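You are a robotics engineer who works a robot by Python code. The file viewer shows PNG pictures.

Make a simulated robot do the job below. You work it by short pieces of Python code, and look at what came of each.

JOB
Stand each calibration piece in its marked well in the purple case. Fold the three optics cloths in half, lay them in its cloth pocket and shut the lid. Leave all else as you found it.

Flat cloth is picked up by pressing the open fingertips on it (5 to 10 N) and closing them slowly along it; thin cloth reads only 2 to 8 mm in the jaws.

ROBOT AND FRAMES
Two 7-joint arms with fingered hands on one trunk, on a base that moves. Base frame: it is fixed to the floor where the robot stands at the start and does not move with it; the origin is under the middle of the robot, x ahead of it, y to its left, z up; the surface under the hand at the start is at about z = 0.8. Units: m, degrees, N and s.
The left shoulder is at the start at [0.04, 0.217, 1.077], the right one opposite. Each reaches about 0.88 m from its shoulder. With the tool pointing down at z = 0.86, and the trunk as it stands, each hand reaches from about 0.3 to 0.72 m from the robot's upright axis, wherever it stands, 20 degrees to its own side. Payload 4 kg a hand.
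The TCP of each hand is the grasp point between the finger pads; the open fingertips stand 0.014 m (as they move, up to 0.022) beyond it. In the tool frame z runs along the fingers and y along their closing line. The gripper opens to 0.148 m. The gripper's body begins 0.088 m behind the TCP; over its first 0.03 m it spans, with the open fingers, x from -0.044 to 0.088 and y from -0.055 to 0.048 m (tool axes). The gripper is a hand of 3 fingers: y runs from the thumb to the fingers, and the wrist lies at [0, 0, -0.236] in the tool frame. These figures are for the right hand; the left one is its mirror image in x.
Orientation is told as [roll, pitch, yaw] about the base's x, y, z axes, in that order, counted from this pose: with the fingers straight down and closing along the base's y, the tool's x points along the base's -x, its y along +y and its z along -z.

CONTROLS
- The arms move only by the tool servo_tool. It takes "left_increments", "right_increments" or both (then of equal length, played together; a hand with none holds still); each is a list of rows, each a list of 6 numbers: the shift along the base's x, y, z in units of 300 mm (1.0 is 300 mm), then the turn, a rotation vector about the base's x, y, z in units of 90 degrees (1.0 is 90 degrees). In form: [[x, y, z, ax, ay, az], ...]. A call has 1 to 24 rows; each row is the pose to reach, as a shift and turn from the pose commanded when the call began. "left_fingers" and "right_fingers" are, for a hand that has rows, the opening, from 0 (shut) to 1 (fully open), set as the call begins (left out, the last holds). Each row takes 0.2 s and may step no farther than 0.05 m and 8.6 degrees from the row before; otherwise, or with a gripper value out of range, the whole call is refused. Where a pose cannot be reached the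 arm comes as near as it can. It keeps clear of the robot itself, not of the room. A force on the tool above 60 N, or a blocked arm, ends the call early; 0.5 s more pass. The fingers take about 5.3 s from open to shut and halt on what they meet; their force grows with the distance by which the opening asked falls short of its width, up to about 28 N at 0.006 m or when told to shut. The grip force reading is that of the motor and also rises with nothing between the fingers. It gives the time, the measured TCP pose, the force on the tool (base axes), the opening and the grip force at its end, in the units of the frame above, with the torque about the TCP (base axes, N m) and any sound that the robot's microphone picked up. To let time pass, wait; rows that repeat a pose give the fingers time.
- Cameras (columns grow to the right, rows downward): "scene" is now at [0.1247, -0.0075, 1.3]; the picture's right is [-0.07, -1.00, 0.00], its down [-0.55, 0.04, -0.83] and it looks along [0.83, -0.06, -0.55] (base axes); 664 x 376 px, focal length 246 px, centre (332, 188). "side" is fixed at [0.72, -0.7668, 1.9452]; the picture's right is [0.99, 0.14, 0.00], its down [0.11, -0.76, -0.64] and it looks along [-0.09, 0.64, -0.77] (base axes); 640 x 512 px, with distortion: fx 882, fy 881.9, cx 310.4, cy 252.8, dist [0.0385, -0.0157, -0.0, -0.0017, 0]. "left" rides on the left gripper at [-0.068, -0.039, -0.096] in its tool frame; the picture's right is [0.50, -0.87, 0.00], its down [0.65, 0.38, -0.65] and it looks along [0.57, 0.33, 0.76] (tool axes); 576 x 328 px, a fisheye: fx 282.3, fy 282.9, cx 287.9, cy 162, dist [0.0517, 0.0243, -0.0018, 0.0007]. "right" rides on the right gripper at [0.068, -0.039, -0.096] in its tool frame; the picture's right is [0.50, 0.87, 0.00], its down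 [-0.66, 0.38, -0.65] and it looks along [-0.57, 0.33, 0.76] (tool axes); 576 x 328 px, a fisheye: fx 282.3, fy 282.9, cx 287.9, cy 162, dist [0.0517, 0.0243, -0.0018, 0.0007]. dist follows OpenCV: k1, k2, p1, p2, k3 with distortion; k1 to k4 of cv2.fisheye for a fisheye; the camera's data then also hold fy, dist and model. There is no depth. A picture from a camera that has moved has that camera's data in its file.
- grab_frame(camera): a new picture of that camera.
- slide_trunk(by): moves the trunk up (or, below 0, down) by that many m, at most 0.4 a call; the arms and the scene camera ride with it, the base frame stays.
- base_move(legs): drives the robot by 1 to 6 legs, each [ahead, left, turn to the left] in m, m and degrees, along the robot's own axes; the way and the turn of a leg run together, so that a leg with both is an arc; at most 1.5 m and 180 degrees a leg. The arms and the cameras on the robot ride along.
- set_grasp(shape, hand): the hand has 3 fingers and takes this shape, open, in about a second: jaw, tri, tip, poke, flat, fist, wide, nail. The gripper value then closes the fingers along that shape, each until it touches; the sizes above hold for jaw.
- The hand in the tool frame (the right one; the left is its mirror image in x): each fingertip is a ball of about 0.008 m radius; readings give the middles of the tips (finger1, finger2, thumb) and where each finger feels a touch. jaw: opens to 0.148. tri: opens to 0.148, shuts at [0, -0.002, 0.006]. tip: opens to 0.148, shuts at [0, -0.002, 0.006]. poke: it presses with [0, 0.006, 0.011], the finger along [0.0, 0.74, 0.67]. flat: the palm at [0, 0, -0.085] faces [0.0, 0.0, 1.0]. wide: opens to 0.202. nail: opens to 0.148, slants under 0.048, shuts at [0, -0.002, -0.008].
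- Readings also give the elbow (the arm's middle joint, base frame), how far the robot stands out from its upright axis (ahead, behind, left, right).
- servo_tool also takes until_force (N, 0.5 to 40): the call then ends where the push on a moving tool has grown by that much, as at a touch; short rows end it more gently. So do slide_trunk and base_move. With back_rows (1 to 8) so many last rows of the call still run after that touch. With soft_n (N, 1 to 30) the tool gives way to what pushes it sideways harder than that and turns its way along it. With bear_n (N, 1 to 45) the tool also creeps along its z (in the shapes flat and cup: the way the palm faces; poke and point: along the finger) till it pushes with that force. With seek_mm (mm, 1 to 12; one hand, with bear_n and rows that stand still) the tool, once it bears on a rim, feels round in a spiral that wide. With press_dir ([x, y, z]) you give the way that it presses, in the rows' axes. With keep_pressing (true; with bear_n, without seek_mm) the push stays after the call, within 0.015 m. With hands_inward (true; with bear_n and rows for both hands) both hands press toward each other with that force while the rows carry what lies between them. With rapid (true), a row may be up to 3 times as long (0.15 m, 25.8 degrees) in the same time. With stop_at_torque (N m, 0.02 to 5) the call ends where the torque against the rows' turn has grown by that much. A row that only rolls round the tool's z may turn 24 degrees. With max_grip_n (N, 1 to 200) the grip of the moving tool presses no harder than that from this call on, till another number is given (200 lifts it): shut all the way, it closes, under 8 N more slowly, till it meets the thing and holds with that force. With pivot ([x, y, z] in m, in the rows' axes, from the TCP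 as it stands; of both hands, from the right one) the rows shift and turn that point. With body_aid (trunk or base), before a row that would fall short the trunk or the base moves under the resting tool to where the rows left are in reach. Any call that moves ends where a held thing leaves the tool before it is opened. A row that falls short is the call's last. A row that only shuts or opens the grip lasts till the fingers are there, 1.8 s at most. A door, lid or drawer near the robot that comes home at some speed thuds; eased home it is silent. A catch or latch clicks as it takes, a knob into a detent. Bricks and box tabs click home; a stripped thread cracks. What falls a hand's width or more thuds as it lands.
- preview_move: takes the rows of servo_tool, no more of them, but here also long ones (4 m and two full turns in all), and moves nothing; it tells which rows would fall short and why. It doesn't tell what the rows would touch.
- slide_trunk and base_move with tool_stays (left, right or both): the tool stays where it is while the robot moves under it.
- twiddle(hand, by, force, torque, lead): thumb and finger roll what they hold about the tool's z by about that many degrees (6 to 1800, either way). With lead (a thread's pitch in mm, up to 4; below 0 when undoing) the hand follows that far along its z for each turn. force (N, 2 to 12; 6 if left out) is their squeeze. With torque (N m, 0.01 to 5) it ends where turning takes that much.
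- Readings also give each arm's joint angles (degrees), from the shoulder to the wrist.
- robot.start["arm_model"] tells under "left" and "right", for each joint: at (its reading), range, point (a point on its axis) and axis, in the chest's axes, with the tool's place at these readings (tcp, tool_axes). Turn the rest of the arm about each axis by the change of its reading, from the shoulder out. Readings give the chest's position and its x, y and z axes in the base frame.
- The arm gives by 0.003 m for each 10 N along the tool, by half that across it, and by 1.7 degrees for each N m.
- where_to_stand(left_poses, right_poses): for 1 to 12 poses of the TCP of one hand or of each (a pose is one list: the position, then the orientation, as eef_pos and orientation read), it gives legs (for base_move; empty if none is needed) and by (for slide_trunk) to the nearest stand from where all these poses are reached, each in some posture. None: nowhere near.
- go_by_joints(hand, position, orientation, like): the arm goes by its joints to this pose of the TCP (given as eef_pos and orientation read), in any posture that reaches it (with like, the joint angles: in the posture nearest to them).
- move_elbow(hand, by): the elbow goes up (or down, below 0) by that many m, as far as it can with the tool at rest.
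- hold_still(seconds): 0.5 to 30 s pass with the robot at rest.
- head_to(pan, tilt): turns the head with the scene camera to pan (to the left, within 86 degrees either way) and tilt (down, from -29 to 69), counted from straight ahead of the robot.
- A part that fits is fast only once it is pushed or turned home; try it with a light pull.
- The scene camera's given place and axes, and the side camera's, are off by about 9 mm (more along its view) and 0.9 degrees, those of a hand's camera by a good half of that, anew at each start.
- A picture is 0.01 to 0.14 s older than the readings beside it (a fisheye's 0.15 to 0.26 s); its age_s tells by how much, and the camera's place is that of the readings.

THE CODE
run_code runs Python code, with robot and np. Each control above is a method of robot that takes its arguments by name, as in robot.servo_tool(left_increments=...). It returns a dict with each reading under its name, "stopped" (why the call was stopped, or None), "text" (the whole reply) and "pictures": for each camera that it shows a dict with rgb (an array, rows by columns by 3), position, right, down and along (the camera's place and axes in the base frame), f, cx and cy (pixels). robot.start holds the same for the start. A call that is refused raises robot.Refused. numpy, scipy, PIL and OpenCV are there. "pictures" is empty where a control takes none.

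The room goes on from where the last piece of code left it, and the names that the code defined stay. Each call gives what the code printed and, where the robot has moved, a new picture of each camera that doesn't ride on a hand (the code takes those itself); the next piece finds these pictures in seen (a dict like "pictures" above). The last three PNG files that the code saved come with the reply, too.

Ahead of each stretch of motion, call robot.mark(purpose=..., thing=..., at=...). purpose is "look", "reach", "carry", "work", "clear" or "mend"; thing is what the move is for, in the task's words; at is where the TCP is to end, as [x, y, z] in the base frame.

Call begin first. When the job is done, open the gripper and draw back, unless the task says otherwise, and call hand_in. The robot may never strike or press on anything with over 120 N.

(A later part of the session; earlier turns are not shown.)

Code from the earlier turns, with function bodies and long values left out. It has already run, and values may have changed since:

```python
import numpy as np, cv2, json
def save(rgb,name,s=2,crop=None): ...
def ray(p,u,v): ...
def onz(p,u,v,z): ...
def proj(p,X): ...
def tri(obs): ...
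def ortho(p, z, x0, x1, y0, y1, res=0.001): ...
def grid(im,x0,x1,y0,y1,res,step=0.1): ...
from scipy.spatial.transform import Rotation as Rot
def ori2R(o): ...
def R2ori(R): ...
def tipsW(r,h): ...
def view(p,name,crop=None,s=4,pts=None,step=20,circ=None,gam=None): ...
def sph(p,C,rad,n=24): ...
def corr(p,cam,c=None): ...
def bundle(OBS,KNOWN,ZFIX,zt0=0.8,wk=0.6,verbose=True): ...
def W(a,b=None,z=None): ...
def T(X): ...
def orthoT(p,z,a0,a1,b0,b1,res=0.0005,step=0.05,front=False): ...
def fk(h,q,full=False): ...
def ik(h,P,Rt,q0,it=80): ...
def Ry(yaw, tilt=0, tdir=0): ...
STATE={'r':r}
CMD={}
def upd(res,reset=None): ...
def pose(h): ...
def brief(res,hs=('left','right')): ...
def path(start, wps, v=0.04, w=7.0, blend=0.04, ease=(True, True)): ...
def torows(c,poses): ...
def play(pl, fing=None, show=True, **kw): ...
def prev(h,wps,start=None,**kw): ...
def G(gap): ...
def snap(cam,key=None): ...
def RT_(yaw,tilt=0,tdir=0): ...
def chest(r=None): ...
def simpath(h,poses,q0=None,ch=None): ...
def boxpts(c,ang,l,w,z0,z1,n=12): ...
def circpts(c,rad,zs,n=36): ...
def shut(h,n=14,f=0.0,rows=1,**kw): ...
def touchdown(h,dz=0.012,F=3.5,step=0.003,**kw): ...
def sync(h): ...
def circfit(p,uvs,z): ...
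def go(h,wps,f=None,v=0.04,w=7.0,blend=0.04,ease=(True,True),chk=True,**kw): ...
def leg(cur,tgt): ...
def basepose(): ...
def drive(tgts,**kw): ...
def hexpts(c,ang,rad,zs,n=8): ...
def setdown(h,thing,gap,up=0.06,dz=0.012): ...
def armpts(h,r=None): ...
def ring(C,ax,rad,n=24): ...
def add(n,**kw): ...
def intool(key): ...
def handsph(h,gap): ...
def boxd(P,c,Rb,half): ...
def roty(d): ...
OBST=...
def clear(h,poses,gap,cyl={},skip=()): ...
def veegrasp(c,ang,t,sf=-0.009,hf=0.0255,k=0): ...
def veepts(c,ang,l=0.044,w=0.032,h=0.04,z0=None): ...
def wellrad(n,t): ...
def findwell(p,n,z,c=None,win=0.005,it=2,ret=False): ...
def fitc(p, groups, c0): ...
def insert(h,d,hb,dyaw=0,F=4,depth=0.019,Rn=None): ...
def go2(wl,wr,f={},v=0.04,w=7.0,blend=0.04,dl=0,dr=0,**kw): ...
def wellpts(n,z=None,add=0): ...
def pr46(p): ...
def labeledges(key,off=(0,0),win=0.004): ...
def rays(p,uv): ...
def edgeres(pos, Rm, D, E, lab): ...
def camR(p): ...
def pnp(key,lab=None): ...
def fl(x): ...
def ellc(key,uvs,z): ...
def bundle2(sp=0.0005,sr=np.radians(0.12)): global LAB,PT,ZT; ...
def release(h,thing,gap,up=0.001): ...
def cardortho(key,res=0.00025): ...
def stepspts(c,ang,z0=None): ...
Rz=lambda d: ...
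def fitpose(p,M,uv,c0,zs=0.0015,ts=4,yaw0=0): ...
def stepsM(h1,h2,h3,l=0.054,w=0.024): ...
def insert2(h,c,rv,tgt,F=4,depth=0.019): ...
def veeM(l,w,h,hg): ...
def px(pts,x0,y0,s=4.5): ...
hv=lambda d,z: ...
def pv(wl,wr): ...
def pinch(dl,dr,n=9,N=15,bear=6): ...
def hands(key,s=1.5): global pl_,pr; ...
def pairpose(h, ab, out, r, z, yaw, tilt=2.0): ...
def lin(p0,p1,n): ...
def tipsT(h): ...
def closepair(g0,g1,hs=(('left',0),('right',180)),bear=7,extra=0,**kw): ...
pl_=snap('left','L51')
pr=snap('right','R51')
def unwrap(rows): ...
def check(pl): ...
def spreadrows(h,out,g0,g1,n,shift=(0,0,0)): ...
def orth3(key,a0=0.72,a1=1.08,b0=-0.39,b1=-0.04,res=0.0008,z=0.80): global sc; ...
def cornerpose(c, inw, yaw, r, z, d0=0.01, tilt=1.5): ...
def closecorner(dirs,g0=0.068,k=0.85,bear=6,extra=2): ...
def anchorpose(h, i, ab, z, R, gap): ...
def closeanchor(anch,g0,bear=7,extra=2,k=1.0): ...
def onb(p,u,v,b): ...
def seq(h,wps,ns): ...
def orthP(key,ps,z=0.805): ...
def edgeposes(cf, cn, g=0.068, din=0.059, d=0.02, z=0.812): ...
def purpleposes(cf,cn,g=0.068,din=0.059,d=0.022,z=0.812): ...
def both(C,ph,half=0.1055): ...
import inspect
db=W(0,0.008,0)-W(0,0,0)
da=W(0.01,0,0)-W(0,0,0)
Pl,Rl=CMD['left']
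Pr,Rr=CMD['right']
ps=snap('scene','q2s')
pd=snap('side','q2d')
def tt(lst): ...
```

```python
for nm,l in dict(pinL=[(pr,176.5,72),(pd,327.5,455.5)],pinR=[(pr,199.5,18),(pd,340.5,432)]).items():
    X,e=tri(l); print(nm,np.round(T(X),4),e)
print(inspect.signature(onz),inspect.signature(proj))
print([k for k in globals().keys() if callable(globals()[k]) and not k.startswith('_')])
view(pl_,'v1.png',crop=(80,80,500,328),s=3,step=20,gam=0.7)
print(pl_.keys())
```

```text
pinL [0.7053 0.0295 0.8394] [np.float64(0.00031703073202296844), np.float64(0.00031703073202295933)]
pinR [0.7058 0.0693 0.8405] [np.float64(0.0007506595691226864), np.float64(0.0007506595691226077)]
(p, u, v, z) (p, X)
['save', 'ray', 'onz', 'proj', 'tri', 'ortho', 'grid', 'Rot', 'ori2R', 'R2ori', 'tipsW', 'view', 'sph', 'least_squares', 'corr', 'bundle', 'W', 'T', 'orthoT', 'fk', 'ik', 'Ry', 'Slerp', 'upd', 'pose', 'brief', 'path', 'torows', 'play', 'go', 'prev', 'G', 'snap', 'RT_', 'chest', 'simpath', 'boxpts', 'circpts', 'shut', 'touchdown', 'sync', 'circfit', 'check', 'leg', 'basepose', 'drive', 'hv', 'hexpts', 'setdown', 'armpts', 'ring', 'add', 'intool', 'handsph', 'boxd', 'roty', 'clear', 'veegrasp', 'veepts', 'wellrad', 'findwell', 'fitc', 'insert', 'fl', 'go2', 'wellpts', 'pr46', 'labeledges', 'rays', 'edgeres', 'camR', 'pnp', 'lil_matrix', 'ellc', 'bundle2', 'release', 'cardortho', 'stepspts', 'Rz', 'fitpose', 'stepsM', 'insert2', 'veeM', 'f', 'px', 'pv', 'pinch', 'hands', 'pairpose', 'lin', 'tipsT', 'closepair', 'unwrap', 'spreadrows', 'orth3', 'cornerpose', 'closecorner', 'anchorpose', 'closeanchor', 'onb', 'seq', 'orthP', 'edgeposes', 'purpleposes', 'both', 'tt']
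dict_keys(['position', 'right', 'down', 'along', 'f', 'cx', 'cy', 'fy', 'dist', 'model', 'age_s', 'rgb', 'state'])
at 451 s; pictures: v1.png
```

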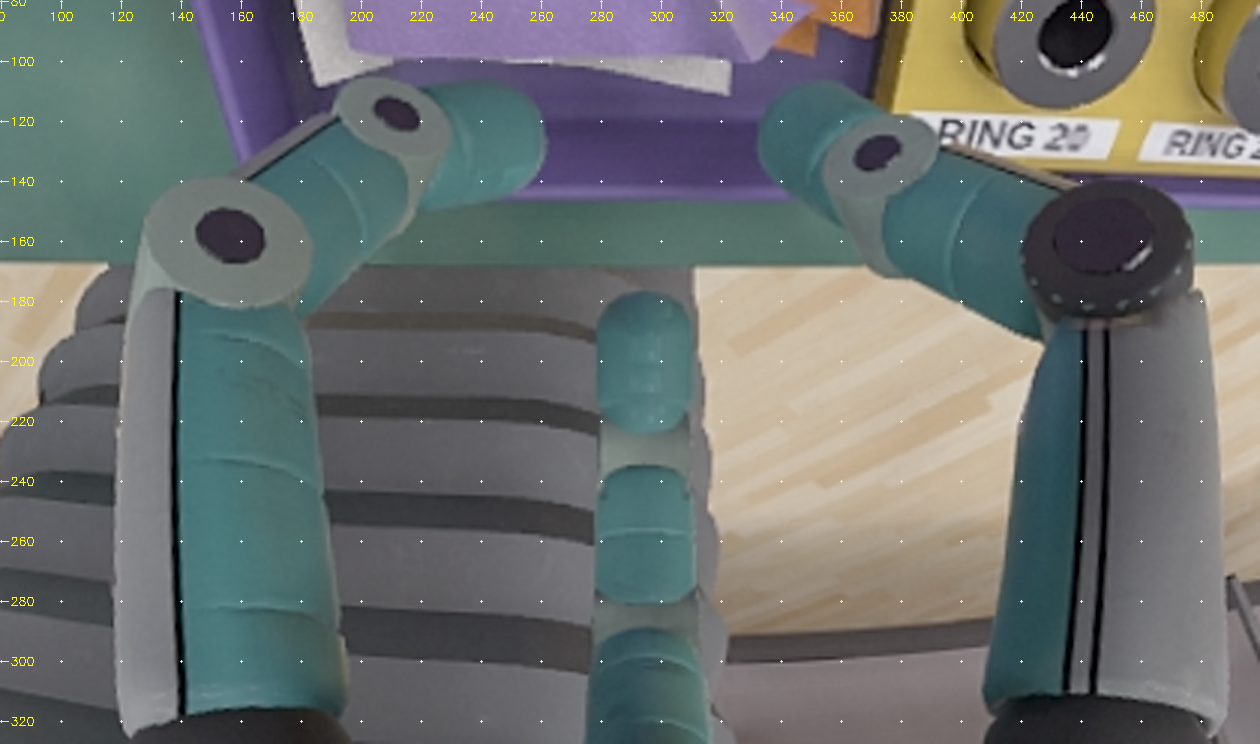

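```python
P,R=pose('left')
def toolray(p,u,v):
    d=ray(p,u,v)
    if isinstance(d,tuple): d=d[1]
    return R.T@(np.array(p['position'])-P), R.T@np.array(d)
# thumb plane x=0 (camera at x=-0.068); disc at x=-w
for nm,(u,v),w in [('thumb dip',(372,130.5),0.009),('thumb pip',(448,158),0.013),('thumb tip',(348.5,122.5),0.0)]:
    o,d=toolray(pl_,u,v); t=(-w-o[0])/d[0]; print(nm,np.round(o+t*d,4))
# finger at direction (-cos30, sin30)
e=np.array([-np.cos(np.pi/6),0.5,0]); n=np.array([-0.5,-np.cos(np.pi/6),0])
for nm,(u,v),w in [('f dip',(211.5,117.5),0.009),('f pip',(156,158),0.010),('f tip',(245,122.5),0.0)]:
    o,d=toolray(pl_,u,v); t=(w-o@n)/(d@n); X=o+t*d; print(nm,np.round([X@e,X[2]],4))
def onb_(p,u,v,b):
    d=ray(p,u,v)
    if isinstance(d,tuple): d=d[1]
    o=T(np.array(p['position'])); d=T(np.array(p['position'])+d)-o
    return o+(b-o[1])/d[1]*d
for nm,(u,v) in dict(top_outer=(217.5,342),top_rim=(247.5,355),bot_outer=(274,488),bot_rim=(301,498),case_back=(306,505)).items():
    print(nm,np.round(onb_(pd,u,v,-0.044),4))
print(OBST)
import dis
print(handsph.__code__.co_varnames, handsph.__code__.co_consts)
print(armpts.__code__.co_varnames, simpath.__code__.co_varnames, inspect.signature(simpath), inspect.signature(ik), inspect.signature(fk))
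```

```text
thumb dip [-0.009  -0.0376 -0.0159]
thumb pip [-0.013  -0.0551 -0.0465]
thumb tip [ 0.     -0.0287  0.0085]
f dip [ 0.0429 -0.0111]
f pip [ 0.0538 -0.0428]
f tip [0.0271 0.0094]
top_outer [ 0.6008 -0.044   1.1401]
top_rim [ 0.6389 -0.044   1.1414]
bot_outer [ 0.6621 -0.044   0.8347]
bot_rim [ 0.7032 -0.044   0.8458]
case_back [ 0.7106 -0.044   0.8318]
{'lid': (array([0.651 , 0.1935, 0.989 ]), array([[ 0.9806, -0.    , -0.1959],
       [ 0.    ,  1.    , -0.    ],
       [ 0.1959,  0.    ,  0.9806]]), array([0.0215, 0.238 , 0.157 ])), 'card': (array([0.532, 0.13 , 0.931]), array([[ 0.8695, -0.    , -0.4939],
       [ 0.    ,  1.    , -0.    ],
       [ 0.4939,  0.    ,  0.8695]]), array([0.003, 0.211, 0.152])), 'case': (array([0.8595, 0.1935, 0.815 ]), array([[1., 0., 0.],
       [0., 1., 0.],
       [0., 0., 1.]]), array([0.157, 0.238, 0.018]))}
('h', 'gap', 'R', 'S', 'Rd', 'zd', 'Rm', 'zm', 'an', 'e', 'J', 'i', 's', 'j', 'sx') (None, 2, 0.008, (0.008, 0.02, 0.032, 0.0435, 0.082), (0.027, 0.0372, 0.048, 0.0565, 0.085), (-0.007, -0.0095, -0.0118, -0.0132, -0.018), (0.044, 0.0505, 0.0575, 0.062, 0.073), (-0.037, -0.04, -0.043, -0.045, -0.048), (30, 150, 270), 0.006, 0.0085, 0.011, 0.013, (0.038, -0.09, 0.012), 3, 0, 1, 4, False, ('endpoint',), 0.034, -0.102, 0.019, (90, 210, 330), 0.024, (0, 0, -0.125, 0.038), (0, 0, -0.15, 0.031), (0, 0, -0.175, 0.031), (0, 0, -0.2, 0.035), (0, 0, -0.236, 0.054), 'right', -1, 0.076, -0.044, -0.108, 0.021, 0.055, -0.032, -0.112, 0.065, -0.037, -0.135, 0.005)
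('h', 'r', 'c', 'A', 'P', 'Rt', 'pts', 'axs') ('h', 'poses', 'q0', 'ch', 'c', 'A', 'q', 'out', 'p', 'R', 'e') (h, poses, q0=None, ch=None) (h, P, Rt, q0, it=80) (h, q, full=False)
at 451 s; pictures: none, as the robot has not moved
```

```python
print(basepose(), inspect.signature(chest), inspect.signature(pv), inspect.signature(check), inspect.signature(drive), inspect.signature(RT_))
HA,HZ,HB=0.704,0.839,0.1925
BR,BO=0.3485,0.0205
def barT(th):
    t=np.radians(th)
    return np.array([HA+BR*np.cos(t)-BO*np.sin(t),HB,HZ+BR*np.sin(t)+BO*np.cos(t)])
TH0=101.9
print(barT(TH0),barT(0))
def lidpose(th,phi,off=0.003,yaw=270):
    R=RT_(yaw,90-phi,180)
    return (W(*barT(th))-R[:,2]*off,R)
def phif(th,p0=55,pm=58,p1=36):
    return np.interp(th,[0,45,TH0],[p1,pm,p0])
arm=robot.start['arm_model']['right']
print([j['range'] for j in (arm['joints'] if 'joints' in arm else arm.values() if False else [])] if 'joints' in arm else arm)
bp=basepose()
def shifted(poses,a0,b0,dz):
    d=W(a0,b0,dz)-W(bp[0],bp[1],0)
    return [(p-d,R) for p,R in poses]
ths=np.linspace(TH0,0,12)
arc=[lidpose(t,phif(t)) for t in ths]
o=simpath('right',lin(CMD['right'],shifted(arc,1.317,-0.33,0)[0],12)+shifted(arc,1.317,-0.33,0))
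print(o[-1])
```

```text
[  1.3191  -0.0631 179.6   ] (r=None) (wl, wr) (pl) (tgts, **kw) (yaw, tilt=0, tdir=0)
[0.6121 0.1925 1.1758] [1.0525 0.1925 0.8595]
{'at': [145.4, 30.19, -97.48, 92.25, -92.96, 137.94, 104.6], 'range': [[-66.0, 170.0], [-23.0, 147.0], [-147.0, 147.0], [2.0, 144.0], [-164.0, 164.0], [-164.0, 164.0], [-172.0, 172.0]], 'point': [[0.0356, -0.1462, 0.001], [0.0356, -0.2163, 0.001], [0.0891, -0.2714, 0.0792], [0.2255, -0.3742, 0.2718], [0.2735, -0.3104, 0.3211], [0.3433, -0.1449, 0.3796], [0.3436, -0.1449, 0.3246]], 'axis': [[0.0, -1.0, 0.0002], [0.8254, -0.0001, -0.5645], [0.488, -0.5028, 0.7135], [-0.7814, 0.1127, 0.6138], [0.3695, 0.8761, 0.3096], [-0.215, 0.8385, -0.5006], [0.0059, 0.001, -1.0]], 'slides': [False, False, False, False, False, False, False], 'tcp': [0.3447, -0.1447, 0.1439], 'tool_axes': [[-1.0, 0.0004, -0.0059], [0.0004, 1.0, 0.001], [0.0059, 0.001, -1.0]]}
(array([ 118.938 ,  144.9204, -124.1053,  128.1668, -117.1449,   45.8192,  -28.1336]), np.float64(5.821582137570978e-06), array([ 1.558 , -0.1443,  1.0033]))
at 451 s; pictures: none, as the robot has not moved
```

```python
np.set_printoptions(precision=3,suppress=True,linewidth=160)
rng=np.array(arm['range'])
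for a0,b0,dz in [(1.317,-0.33,0),(1.317,-0.25,0.1),(1.40,-0.15,0.12),(1.42,-0.063,0.15),(1.36,-0.25,0.05),(1.317,-0.063,0.17)]:
    sa=shifted(arc,a0,b0,dz)
    o=simpath('right',lin(CMD['right'],sa[0],12)+sa)[12:]
    Q=np.array([x[0] for x in o]); E=np.array([x[1] for x in o])
    m=np.minimum(Q-rng[:,0],rng[:,1]-Q).min(0)
    print((a0,b0,dz),'err',E.max().round(4),'margins',m.round(0))
    print('   ',Q[0].round(0),Q[5].round(0),Q[-1].round(0))
r=robot.where_to_stand(right_poses=[list(map(float,p))+list(map(float,R2ori(R))) for p,R in arc])
print({k:v for k,v in r.items() if k!='pictures'})
```

```text
(1.317, -0.33, 0) err 0.0001 margins [ 22.   2.  23.  10.  27.  45. 127.]
    [ 115.   36. -105.   19. -100.   90.  -45.] [ 146.   87. -112.  106. -125.  111.  -18.] [ 119.  145. -124.  128. -117.   46.  -28.]
(1.317, -0.25, 0.1) err 0.0261 margins [ 41.   2.   2.   2.  17.  70. 159.]
    [ 109.   49. -103.   62. -108.   74.   -6.] [ 126.   90. -108.  126. -127.   93.    9.] [ 120.  145. -145.  129. -135.   32.  -13.]
(1.4, -0.15, 0.12) err 0.1214 margins [ 51.  34.   2.   2.   2.  80. 120.]
    [ 102.   28. -100.   38. -106.   72.   -9.] [ 116.   68. -109.  122. -130.   83.   34.] [ 107.  112. -145.  135. -162.   30.   42.]
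(1.42, -0.063, 0.15) err 0.0893 margins [ 40.   2.  27.   2.   2.  76. 105.]
    [  99.   18. -100.   35. -109.   69.   -0.] [ 111.   54. -110.  123. -137.   82.   51.] [ -22.  -21.   31.  127. -162.   64.  -66.]
(1.36, -0.25, 0.05) err 0.0118 margins [ 39.   2.   2.   2.  15.  67. 147.]
    [ 110.   35. -102.   34. -102.   80.  -25.] [ 131.   81. -109.  115. -122.   95.    6.] [ 129.  145. -145.  135. -149.   46.   -6.]
(1.317, -0.063, 0.17) err 0.1062 margins [ 26.   2.  37.   2.   2.  54. 107.]
    [ 104.   38. -105.   82. -124.   71.   31.] [ 105.   62. -104.  142. -146.   95.   56.] [ -40.  -21.   27.  131. -152.   53.  -65.]
{'stopped': None, 'text': 'legs: [[0.0, 0.225, 0.0]]\nby: 0.1', 'legs': [[0.0, 0.225, 0.0]], 'by': 0.1}
at 451 s; pictures: scene, side
```

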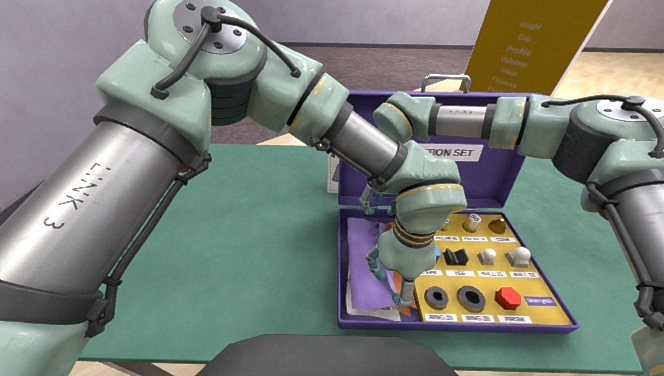

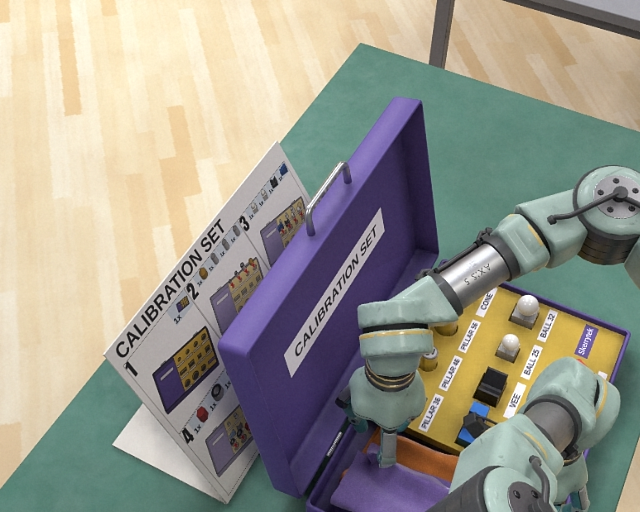

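```python
def lidpose(th,phi,offz=0.002,offy=-0.004,yaw=270):
    R=RT_(yaw,90-phi,180)
    return (W(*barT(th))-R[:,2]*offz-R[:,1]*offy,R)
def mkarc(p0,p1,n=12,th0=TH0,th1=0):
    # relative angle runs evenly from start to end
    out=[]
    for t in np.linspace(th0,th1,n):
        s=(TH0-t)/TH0
        rel=(p0-TH0)+(p1-(p0-TH0))*np.sin(s*np.pi/2)**1.0
        out.append(lidpose(t,t+rel))
    return out
res=[]
import itertools,time
t0=time.time()
for a0,b0,dz,p0,p1 in itertools.product([1.317,1.38,1.43],[-0.063,-0.2,-0.3],[0,0.08,0.16],[35,50],[48]):
    sa=shifted(mkarc(p0,p1,9),a0,b0,dz)
    o=simpath('right',lin(CMD['right'],sa[0],5)+sa)[5:]
    Q=np.array([x[0] for x in o]); E=np.array([x[1] for x in o])
    m=np.minimum(Q-rng[:,0],rng[:,1]-Q).min(0)
    res.append((m.min(),E.max(),(a0,b0,dz,p0,p1),m))
print(time.time()-t0)
for r_ in sorted(res,key=lambda x:(x[1]>0.001,-x[0]))[:16]: print(round(r_[0]),round(r_[1],4),r_[2],r_[3].round(0))
```

```text
2.8888041973114014
12 0.0 (1.38, -0.3, 0, 35, 48) [ 31.  13.  15.  12.  22.  52. 157.]
2 0.0 (1.38, -0.3, 0.08, 35, 48) [ 33.   9.   2.  15.  19.  68. 157.]
2 0.0001 (1.317, -0.3, 0.08, 50, 48) [ 36.   2.  10.   9.  22.  53. 150.]
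2 0.0 (1.317, -0.3, 0, 50, 48) [ 17.   2.  25.   6.  17.  31. 139.]
2 0.0 (1.317, -0.3, 0, 35, 48) [ 24.   2.  25.   6.  21.  37. 144.]
2 0.0 (1.317, -0.3, 0.08, 35, 48) [ 41.   2.  10.   9.  25.  57. 150.]
2 0.0001 (1.38, -0.3, 0.08, 50, 48) [ 33.  10.   2.  15.  19.  64. 137.]
5 0.0502 (1.43, -0.3, 0, 50, 48) [ 18.  18.   5.  15.  18.  64. 131.]
5 0.0141 (1.38, -0.3, 0, 50, 48) [ 15.   5.  16.  12.  16.  47. 133.]
2 0.1334 (1.317, -0.063, 0, 35, 48) [ 21.  43.  42.   2.   2.  19. 128.]
2 0.1326 (1.317, -0.063, 0, 50, 48) [ 21.  43.  42.   2.   2.  18. 127.]
2 0.1178 (1.317, -0.063, 0.08, 35, 48) [ 32.   2.  39.   2.   2.  21. 105.]
2 0.1172 (1.317, -0.063, 0.08, 50, 48) [ 32.   2.  40.   2.   2.  20. 105.]
2 0.0916 (1.317, -0.063, 0.16, 35, 48) [ 29.   2.  36.   2.   2.  54. 106.]
2 0.0922 (1.317, -0.063, 0.16, 50, 48) [ 29.   2.  35.   2.   2.  58. 106.]
2 0.0577 (1.317, -0.2, 0, 35, 48) [ 10.   2.  14.   2.  12.  31. 142.]
at 451 s; pictures: none, as the robot has not moved
```

```python
def prevposes(h,poses):
    P0,R0=CMD[h]
    rows=[list(map(float,np.r_[(p-P0)/0.3,Rot.from_matrix(R@R0.T).as_rotvec()/(np.pi/2)])) for p,R in poses]
    return robot.preview_move(**{h+'_increments':rows})['text']
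for a0,b0,dz,p0,p1 in [(1.38,-0.3,0,35,48),(1.37,-0.31,0.02,40,45),(1.36,-0.33,0.03,45,42),(1.38,-0.3,0.04,42,45),(1.38,-0.25,0.04,42,48)]:
    sa=shifted(mkarc(p0,p1,16),a0,b0,dz)
    pre=(sa[0][0]-sa[0][1][:,2]*0.08,sa[0][1])
    o=simpath('right',lin(CMD['right'],pre,5)+sa)[5:]
    Q=np.array([x[0] for x in o]); E=np.array([x[1] for x in o])
    m=np.minimum(Q-rng[:,0],rng[:,1]-Q).min(0)
    print((a0,b0,dz,p0,p1),E.max().round(4),m.round(0)); print(prevposes('right',lin(CMD['right'],pre,4)+sa))
```

```text
(1.38, -0.3, 0, 35, 48) 0.0001 [ 29.  12.  15.  10.  21.  52. 155.]
every row is in reach
right fingertips at the last pose, as now bent (base frame): [[1.097, 0.092, 0.845], [1.081, 0.047, 0.845], [1.059, 0.08, 0.873]]
(1.37, -0.31, 0.02, 40, 45) 0.0001 [ 31.   6.  15.  12.  24.  55. 149.]
every row is in reach
right fingertips at the last pose, as now bent (base frame): [[1.109, 0.099, 0.824], [1.093, 0.054, 0.824], [1.073, 0.086, 0.854]]
(1.36, -0.33, 0.03, 45, 42) 0.0001 [ 31.   2.  17.  15.  26.  55. 140.]
every row is in reach
right fingertips at the last pose, as now bent (base frame): [[1.124, 0.115, 0.814], [1.108, 0.069, 0.814], [1.089, 0.101, 0.845]]
(1.38, -0.3, 0.04, 42, 45) 0.0001 [ 36.  11.   8.  12.  22.  60. 150.]
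every row is in reach
right fingertips at the last pose, as now bent (base frame): [[1.096, 0.093, 0.804], [1.08, 0.047, 0.804], [1.06, 0.08, 0.834]]
(1.38, -0.25, 0.04, 42, 48) 0.0013 [ 37.  29.   2.   4.   2.  61. 143.]
every row is in reach
right fingertips at the last pose, as now bent (base frame): [[1.08, 0.045, 0.805], [1.064, 0.0, 0.805], [1.042, 0.033, 0.833]]
at 451 s; pictures: scene, side
```

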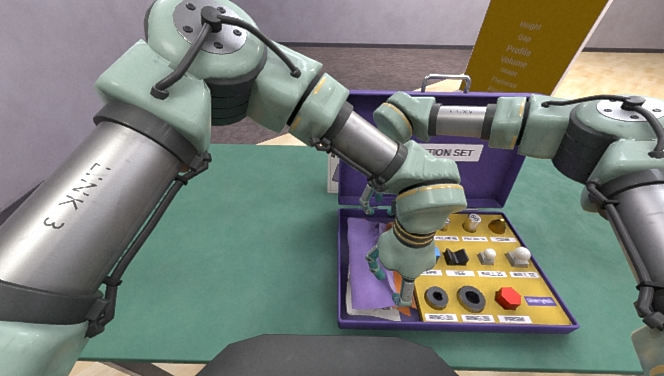

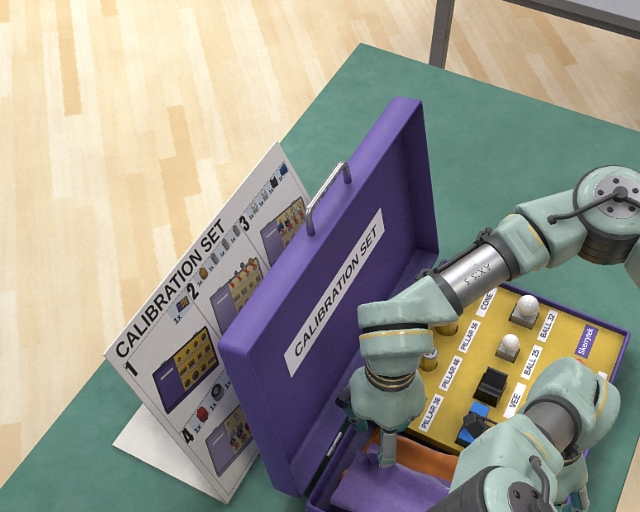

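```python
wl=[(W(0.975,-0.06,0.96),RT_(205)),(W(0.96,-0.33,0.98),RT_(190))]
wr=[(W(0.81,0.11,0.99),RT_(270,8,180)),(W(0.80,0.40,1.17),RT_(270,45,180))]
pp=path(CMD['right'],wr,0.04,7,0.04)
print(len(pp),clear('right',pp,0.04))
print(pv(wl,wr))
```

```text
13 {'lid': (0.0307, 34), 'card': (0.1634, 30), 'case': (0.0797, 0), 'table': (0.1152, 0)}
every row is in reach
at 451 s; pictures: scene, side
```

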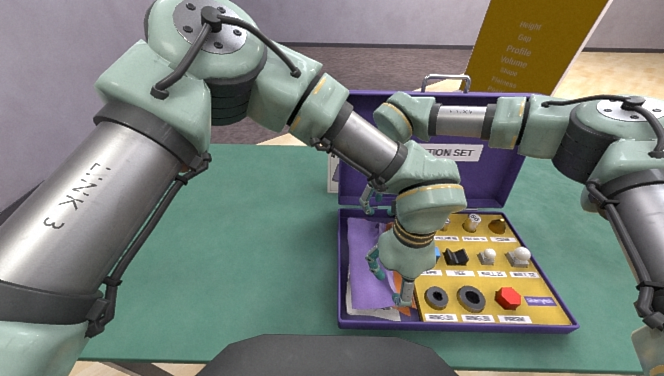

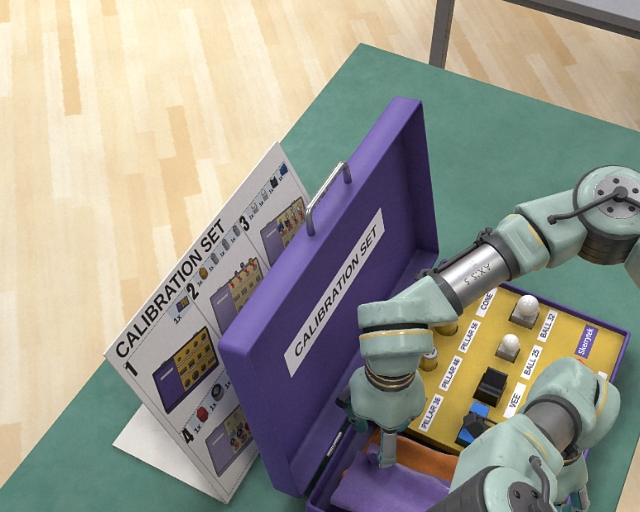

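```python
robot.mark(purpose='reach',thing='lid of the purple case',at=list(map(float,wr[-1][0])))
go2(wl,wr,{},v=0.04,blend=0.04)
ps=snap('scene','q3s'); pd=snap('side','q3d')
view(ps,'v1.png',crop=(330,195,450,335),s=7,step=20,gam=0.8)
view(pd,'v2.png',crop=(300,380,560,512),s=5,step=20,gam=0.8)
orthP('q3',[ps,pd],0.825)
```

```text
rows 13 least hand distance 0.195
t 453.7 stopped: None base [1.2224, -0.4998, 160.1] chest z 1.1554
  left T [ 0.96  -0.33   0.981] ori [0.2, -0.2, 170.5] F [-0.5, 0.0, 0.2] M [0.0, -0.07, 0.04] gap 0.0397 grip 0.0
    q [128.6, 56.2, -125.2, 132.8, -102.7, 89.6, -38.1] elbow T [ 1.092 -0.57   1.282] tips [[-0.0241, 0.0136, 0.0055], [0.0242, 0.0142, 0.0062], [0.0005, -0.0272, 0.0064]]
  right T [0.8  0.4  1.17] ori [-45.2, -0.3, -109.4] F [-0.9, 0.3, 2.0] M [-0.13, -0.37, 0.03] gap 0.0394 grip 0.1
    q [133.0, 79.1, -104.2, 107.8, -121.4, 88.5, 3.7] elbow T [1.2   0.506 1.218] tips [[0.0248, 0.0142, 0.0059], [-0.024, 0.0137, 0.0057], [0.0005, -0.0272, 0.0059]]
  > left joints allow a turn about the tool's z of: [130.0, -210.0]
  > right joints allow a turn about the tool's z of: [170.0, -180.0]
at 454 s; pictures: scene, side, v1.png, v2.png, oq3.png
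```

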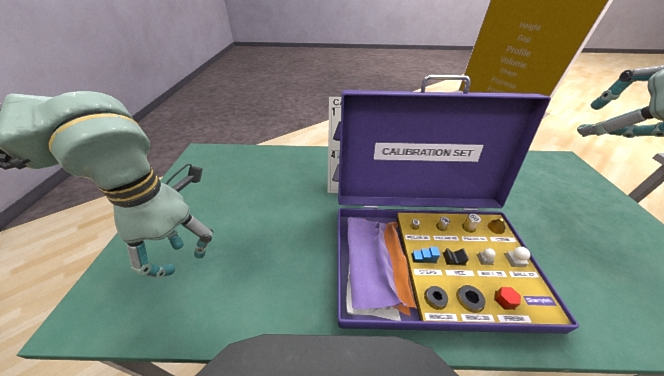

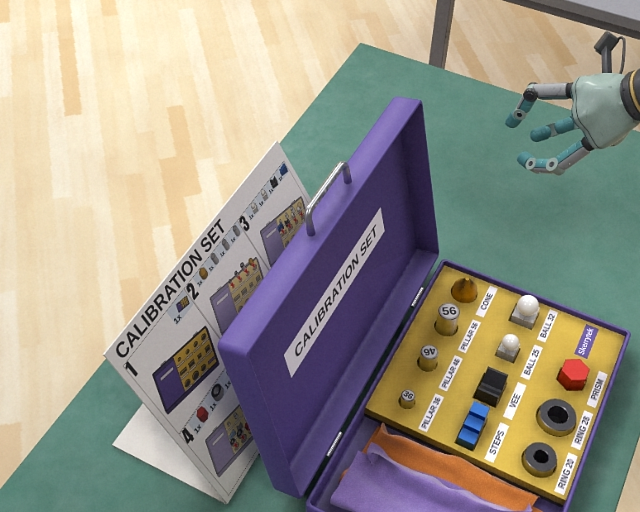

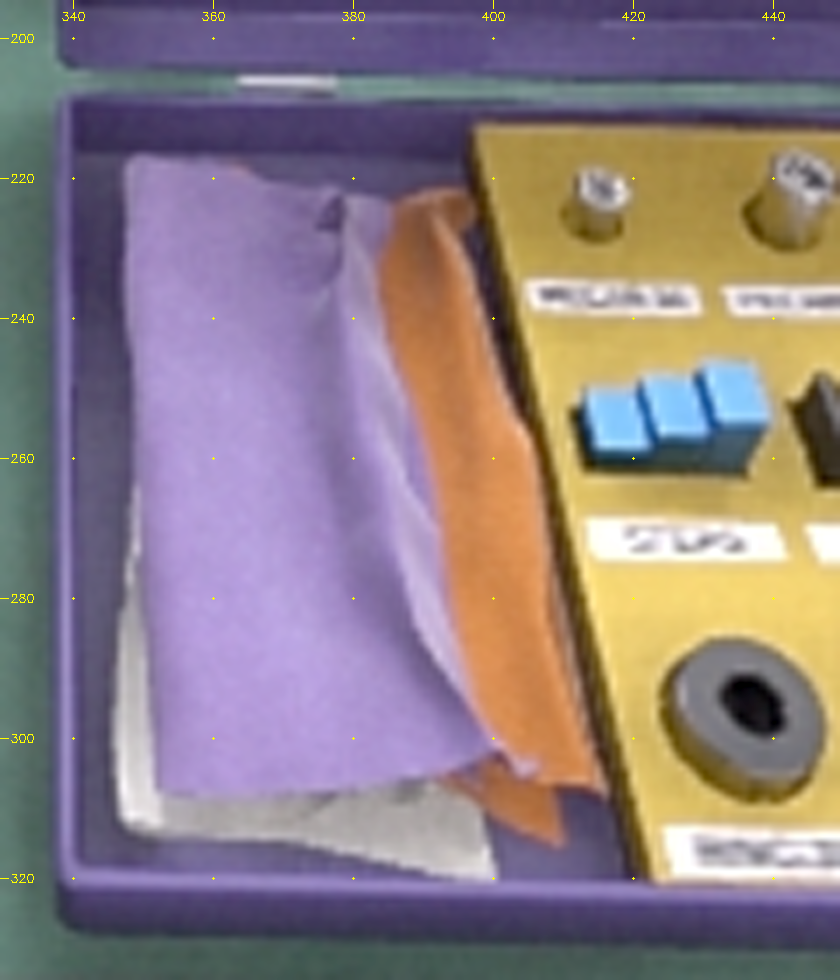

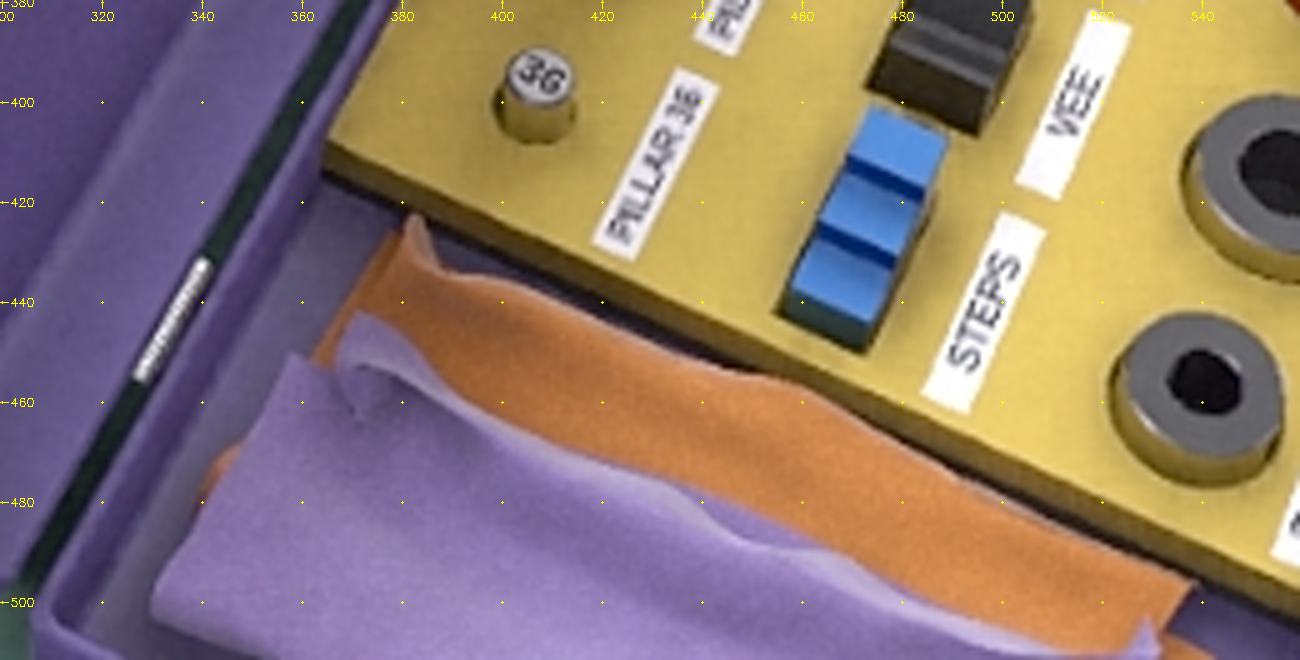

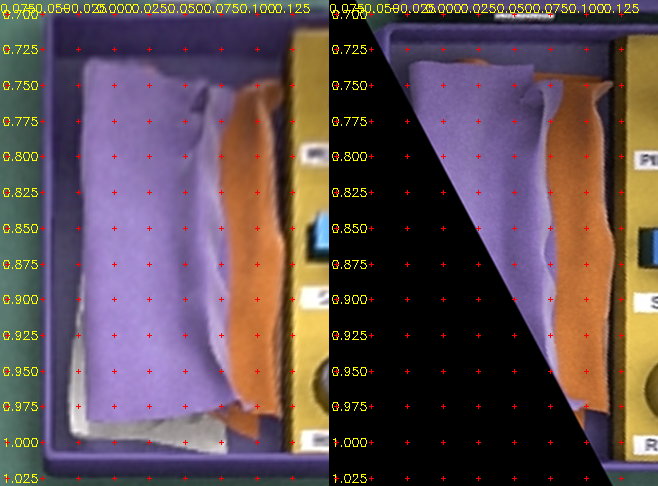

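```python
for nm,l in dict(p_far_fold=[(ps,347.5,217),(pd,330,500)],p_far_bot=[(ps,378,221),(pd,358,450)],p_near=[(ps,406,304),(pd,529,503.5)],o_near=[(ps,416,308),(pd,539,496.5)],o_far=[(ps,396,222),(pd,382.5,422.5)],p_far_top=[(ps,385,223.5),(pd,371,442)]).items():
    X,e=tri(l); print(nm,np.round(T(X),4),np.round(e,4))
# ridge: intersect a scene ray with the side picture's ridge curve
ridge=np.array([(369,453),(378,454),(386,459),(398,467),(412,473),(426,477),(437,482),(448,488),(462,490),(474,497),(490,503),(505,508)],float)
for u,v in [(378.5,232),(380,250),(384,265),(387,278),(392,290)]:
    best=None
    for z in np.arange(0.81,0.87,0.001):
        X=onz(ps,u,v,z); q=np.array(proj(pd,X)).ravel()[:2]
        d=abs(q[1]-np.interp(q[0],ridge[:,0],ridge[:,1]))
        if best is None or d<best[0]: best=(d,T(X))
    print(best)
```

```text
p_far_fold [ 0.735 -0.021  0.827] [0. 0.]
p_far_bot [0.734 0.069 0.811] [0.001 0.001]
p_near [0.973 0.1   0.822] [0.002 0.002]
o_near [0.981 0.118 0.82 ] [0. 0.]
o_far [0.749 0.116 0.827] [0.001 0.001]
p_far_top [0.745 0.087 0.815] [0.001 0.001]
(np.float64(0.017496288866482246), array([0.797, 0.058, 0.842]))
(np.float64(0.021650906081447374), array([0.87 , 0.049, 0.868]))
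(np.float64(0.3067882750726767), array([0.909, 0.052, 0.869]))
(np.float64(1.3591867630392471), array([0.94 , 0.054, 0.869]))
(np.float64(4.229852711332569), array([0.948, 0.07 , 0.831]))
at 454 s; pictures: none, as the robot has not moved
```

```python
for u,v in [(0,232),(100,152),(232,47)]: print(T(onz(ps,u,v,0.0)))
hands('q3')
print(STATE['r']['stands out'])
```

```text
[ 0.206 -2.301  0.   ]
[-0.748 -2.307  0.   ]
[-4.797 -2.316  0.   ]
[0.55, 0.28, 0.58, 0.64]
at 454 s; pictures: hq3.png
```

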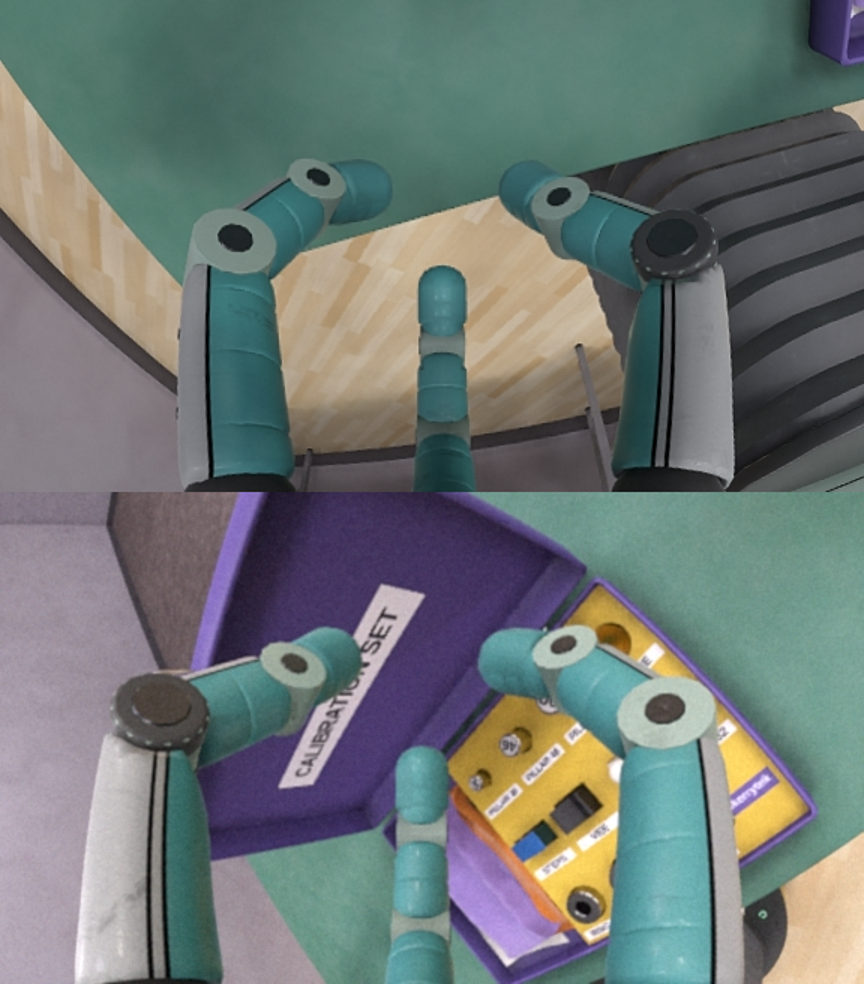

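```python
P0_,P1_=40,46
def relf(t): 
    s=(TH0-t)/TH0
    return (P0_-TH0)+(P1_-(P0_-TH0))*np.sin(np.clip(s,0,1)*np.pi/2)
g=lidpose(TH0,P0_); pre=(g[0]-g[1][:,2]*0.05,g[1])
robot.mark(purpose='reach',thing='lid of the purple case',at=list(map(float,g[0])))
drive([(1.37,-0.31,180)])
sync('left'); sync('right')
print(basepose(),T(CMD['right'][0]))
pp=path(CMD['right'],[pre],0.04,7,0.04)
print(len(pp),clear('right',pp+[g],0.04))
arc=[lidpose(t,t+relf(t)) for t in np.linspace(TH0,0,16)]
print(prevposes('right',pp+arc))
```

```text
[[-0.052  0.247  0.4  ]]
t 456.0 stopped: None base [1.1895, -0.7478, 160.8] chest z 1.1554
  left T [ 1.015 -0.577  0.98 ] ori [0.1, -0.2, 170.8] F [-0.2, -0.5, 0.6] M [0.1, -0.03, 0.01] gap 0.0397 grip 0.1
    q [128.6, 56.2, -125.2, 132.9, -102.7, 89.6, -38.0] elbow T [ 1.147 -0.816  1.282] tips [[-0.0241, 0.0136, 0.0055], [0.0242, 0.0142, 0.0062], [0.0005, -0.0272, 0.0064]]
  right T [0.851 0.151 1.171] ori [-45.2, -0.1, -109.1] F [-0.7, 0.8, 1.8] M [-0.19, -0.32, 0.1] gap 0.0394 grip 0.1
    q [132.9, 79.0, -104.2, 107.8, -121.5, 88.4, 3.8] elbow T [1.25  0.261 1.218] tips [[0.0248, 0.0142, 0.0059], [-0.024, 0.0137, 0.0057], [0.0005, -0.0272, 0.0059]]
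base T [  1.371  -0.308 180.3  ]
[  1.371  -0.308 180.3  ] [0.851 0.151 1.171]
7 {'lid': (0.0061, 4), 'card': (0.1761, 26), 'case': (0.3186, 0), 'table': (0.3534, 0)}
every row is in reach
right fingertips at the last pose, as now bent (base frame): [[1.075, -0.149, 0.844], [1.059, -0.194, 0.844], [1.038, -0.162, 0.873]]
at 456 s; pictures: scene, side
```

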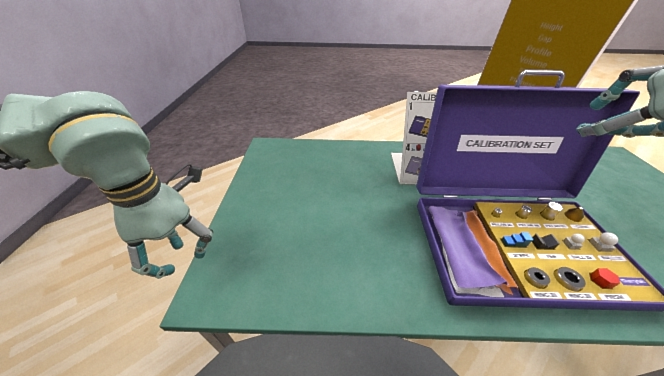

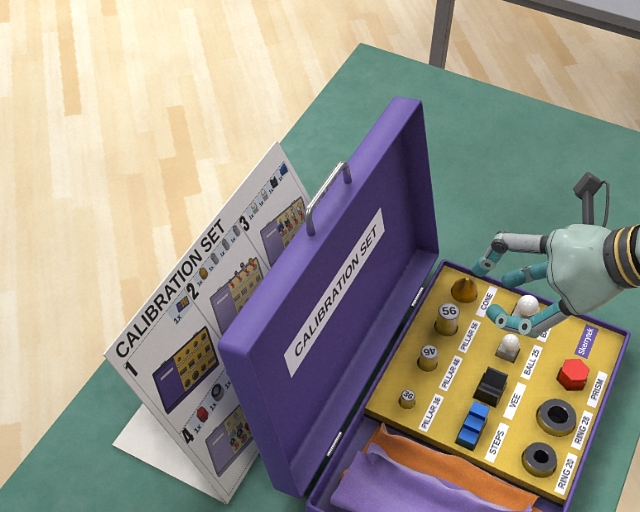

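```python
go('right',[pre],v=0.04)
pr=snap('right','q4r'); pd=snap('side','q4d'); ps=snap('scene','q4s')
pts=[W(0.6123,b,1.1758) for b in (0.143,0.1925,0.242)]
print([np.round(proj(pr,x),1) for x in pts])
view(pr,'v1.png',crop=(0,0,400,328),s=3,step=20,gam=0.8)
view(pd,'v2.png',crop=(280,110,480,260),s=5,step=20)
```

```text
t 457.8 stopped: None base [1.1895, -0.7477, 160.8] chest z 1.1551
  right T [0.654 0.194 1.206] ori [-50.0, -0.2, -109.2] F [-0.7, 0.9, 2.2] M [-0.21, -0.38, 0.1] gap 0.0394 grip 0.2
    q [117.2, 51.5, -100.0, 53.6, -103.8, 69.2, -17.0] elbow T [1.102 0.175 1.266] tips [[0.0248, 0.0142, 0.0059], [-0.024, 0.0137, 0.0057], [0.0005, -0.0272, 0.0059]]
  > right joints allow a turn about the tool's z of: [190.0, -150.0]
[array([[238. , 151.8]]), array([[273.9,  93.6]]), array([[322.7,  19. ]])]
at 458 s; pictures: scene, side, v1.png, v2.png
```

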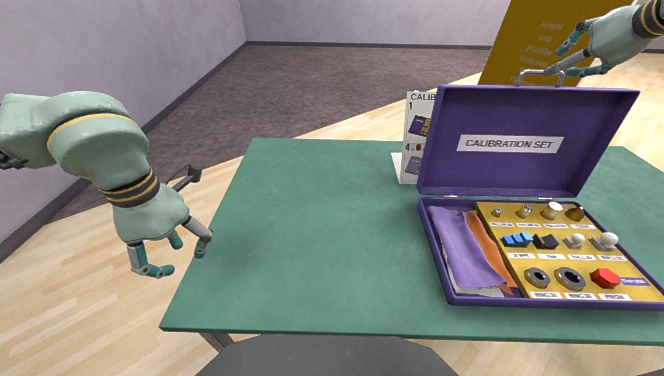

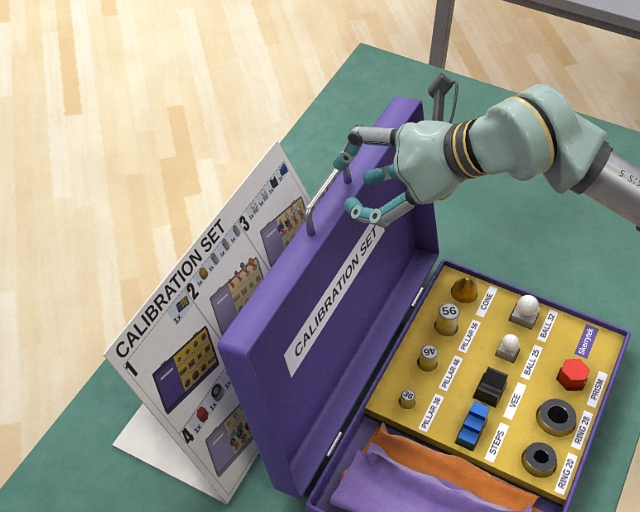

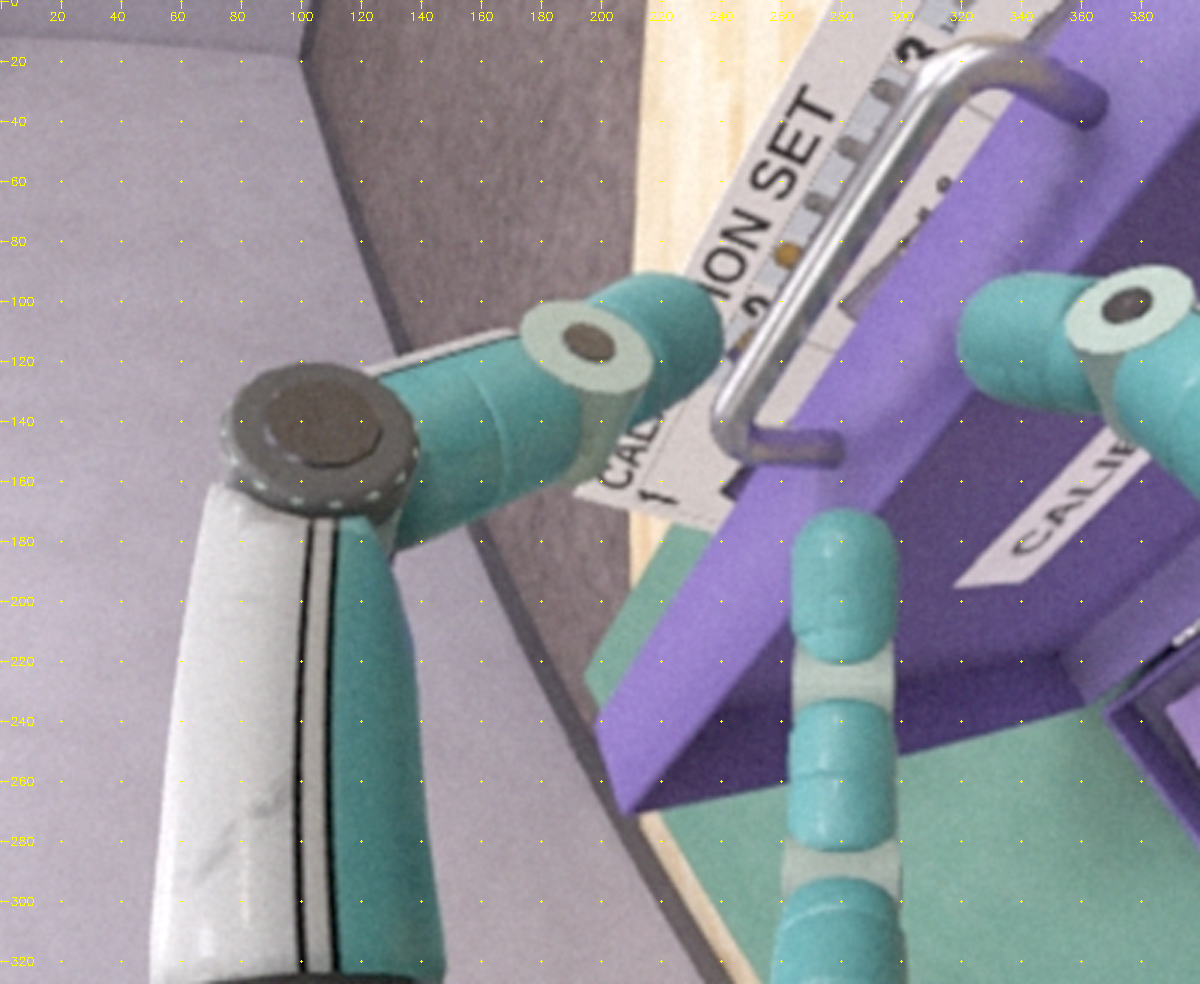

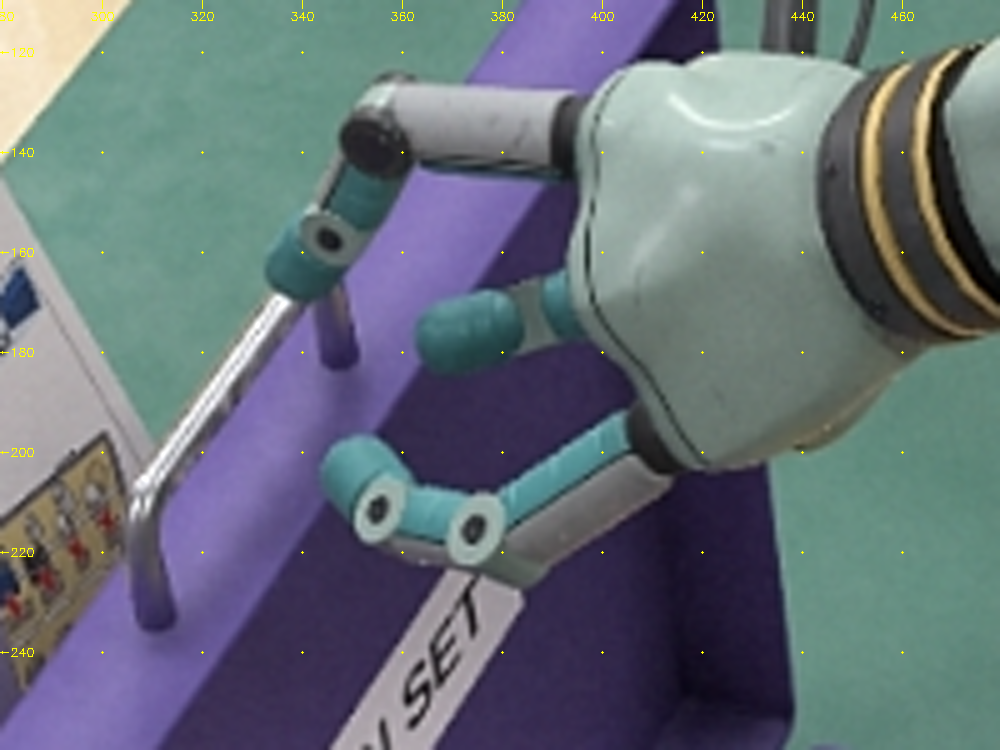

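```python
for nm,l in dict(cornL=[(pr,237,148),(pd,307.3,210.5)],cornR=[(pr,319,12),(pd,344.3,160.5)],footL=[(pr,278,149),(pd,311,232.5)],footR=[(pr,364,35),(pd,347.5,180.5)],
     toprim=[(pr,208,270),(pd,247.5,355)],topout=[(pr,197.5,241),(pd,217.5,342)]).items():
    X,e=tri(l); print(nm,np.round(T(X),4)*1000,np.round(e,4))
pd3=snap('side','q4d')
view(pd3,'v1.png',crop=(400,240,470,320),s=10,step=10,gam=0.7)
view(ps,'v2.png',crop=(410,175,600,215),s=7,step=10,gam=0.7)
view(pr,'v3.png',crop=(340,80,576,260),s=5,step=10,gam=0.7)
```

```text
cornL [ 611.6  145.6 1177. ] [0.001 0.001]
cornR [ 611.3  243.4 1176.9] [0.002 0.002]
footL [ 616.9  144.9 1141. ] [0.001 0.001]
footR [ 617.3  245.  1140.7] [0.001 0.001]
toprim [ 636.3  -43.2 1140.8] [0.002 0.002]
topout [ 597.7  -41.3 1135.9] [0.001 0.001]
at 458 s; pictures: v1.png, v2.png, v3.png
```

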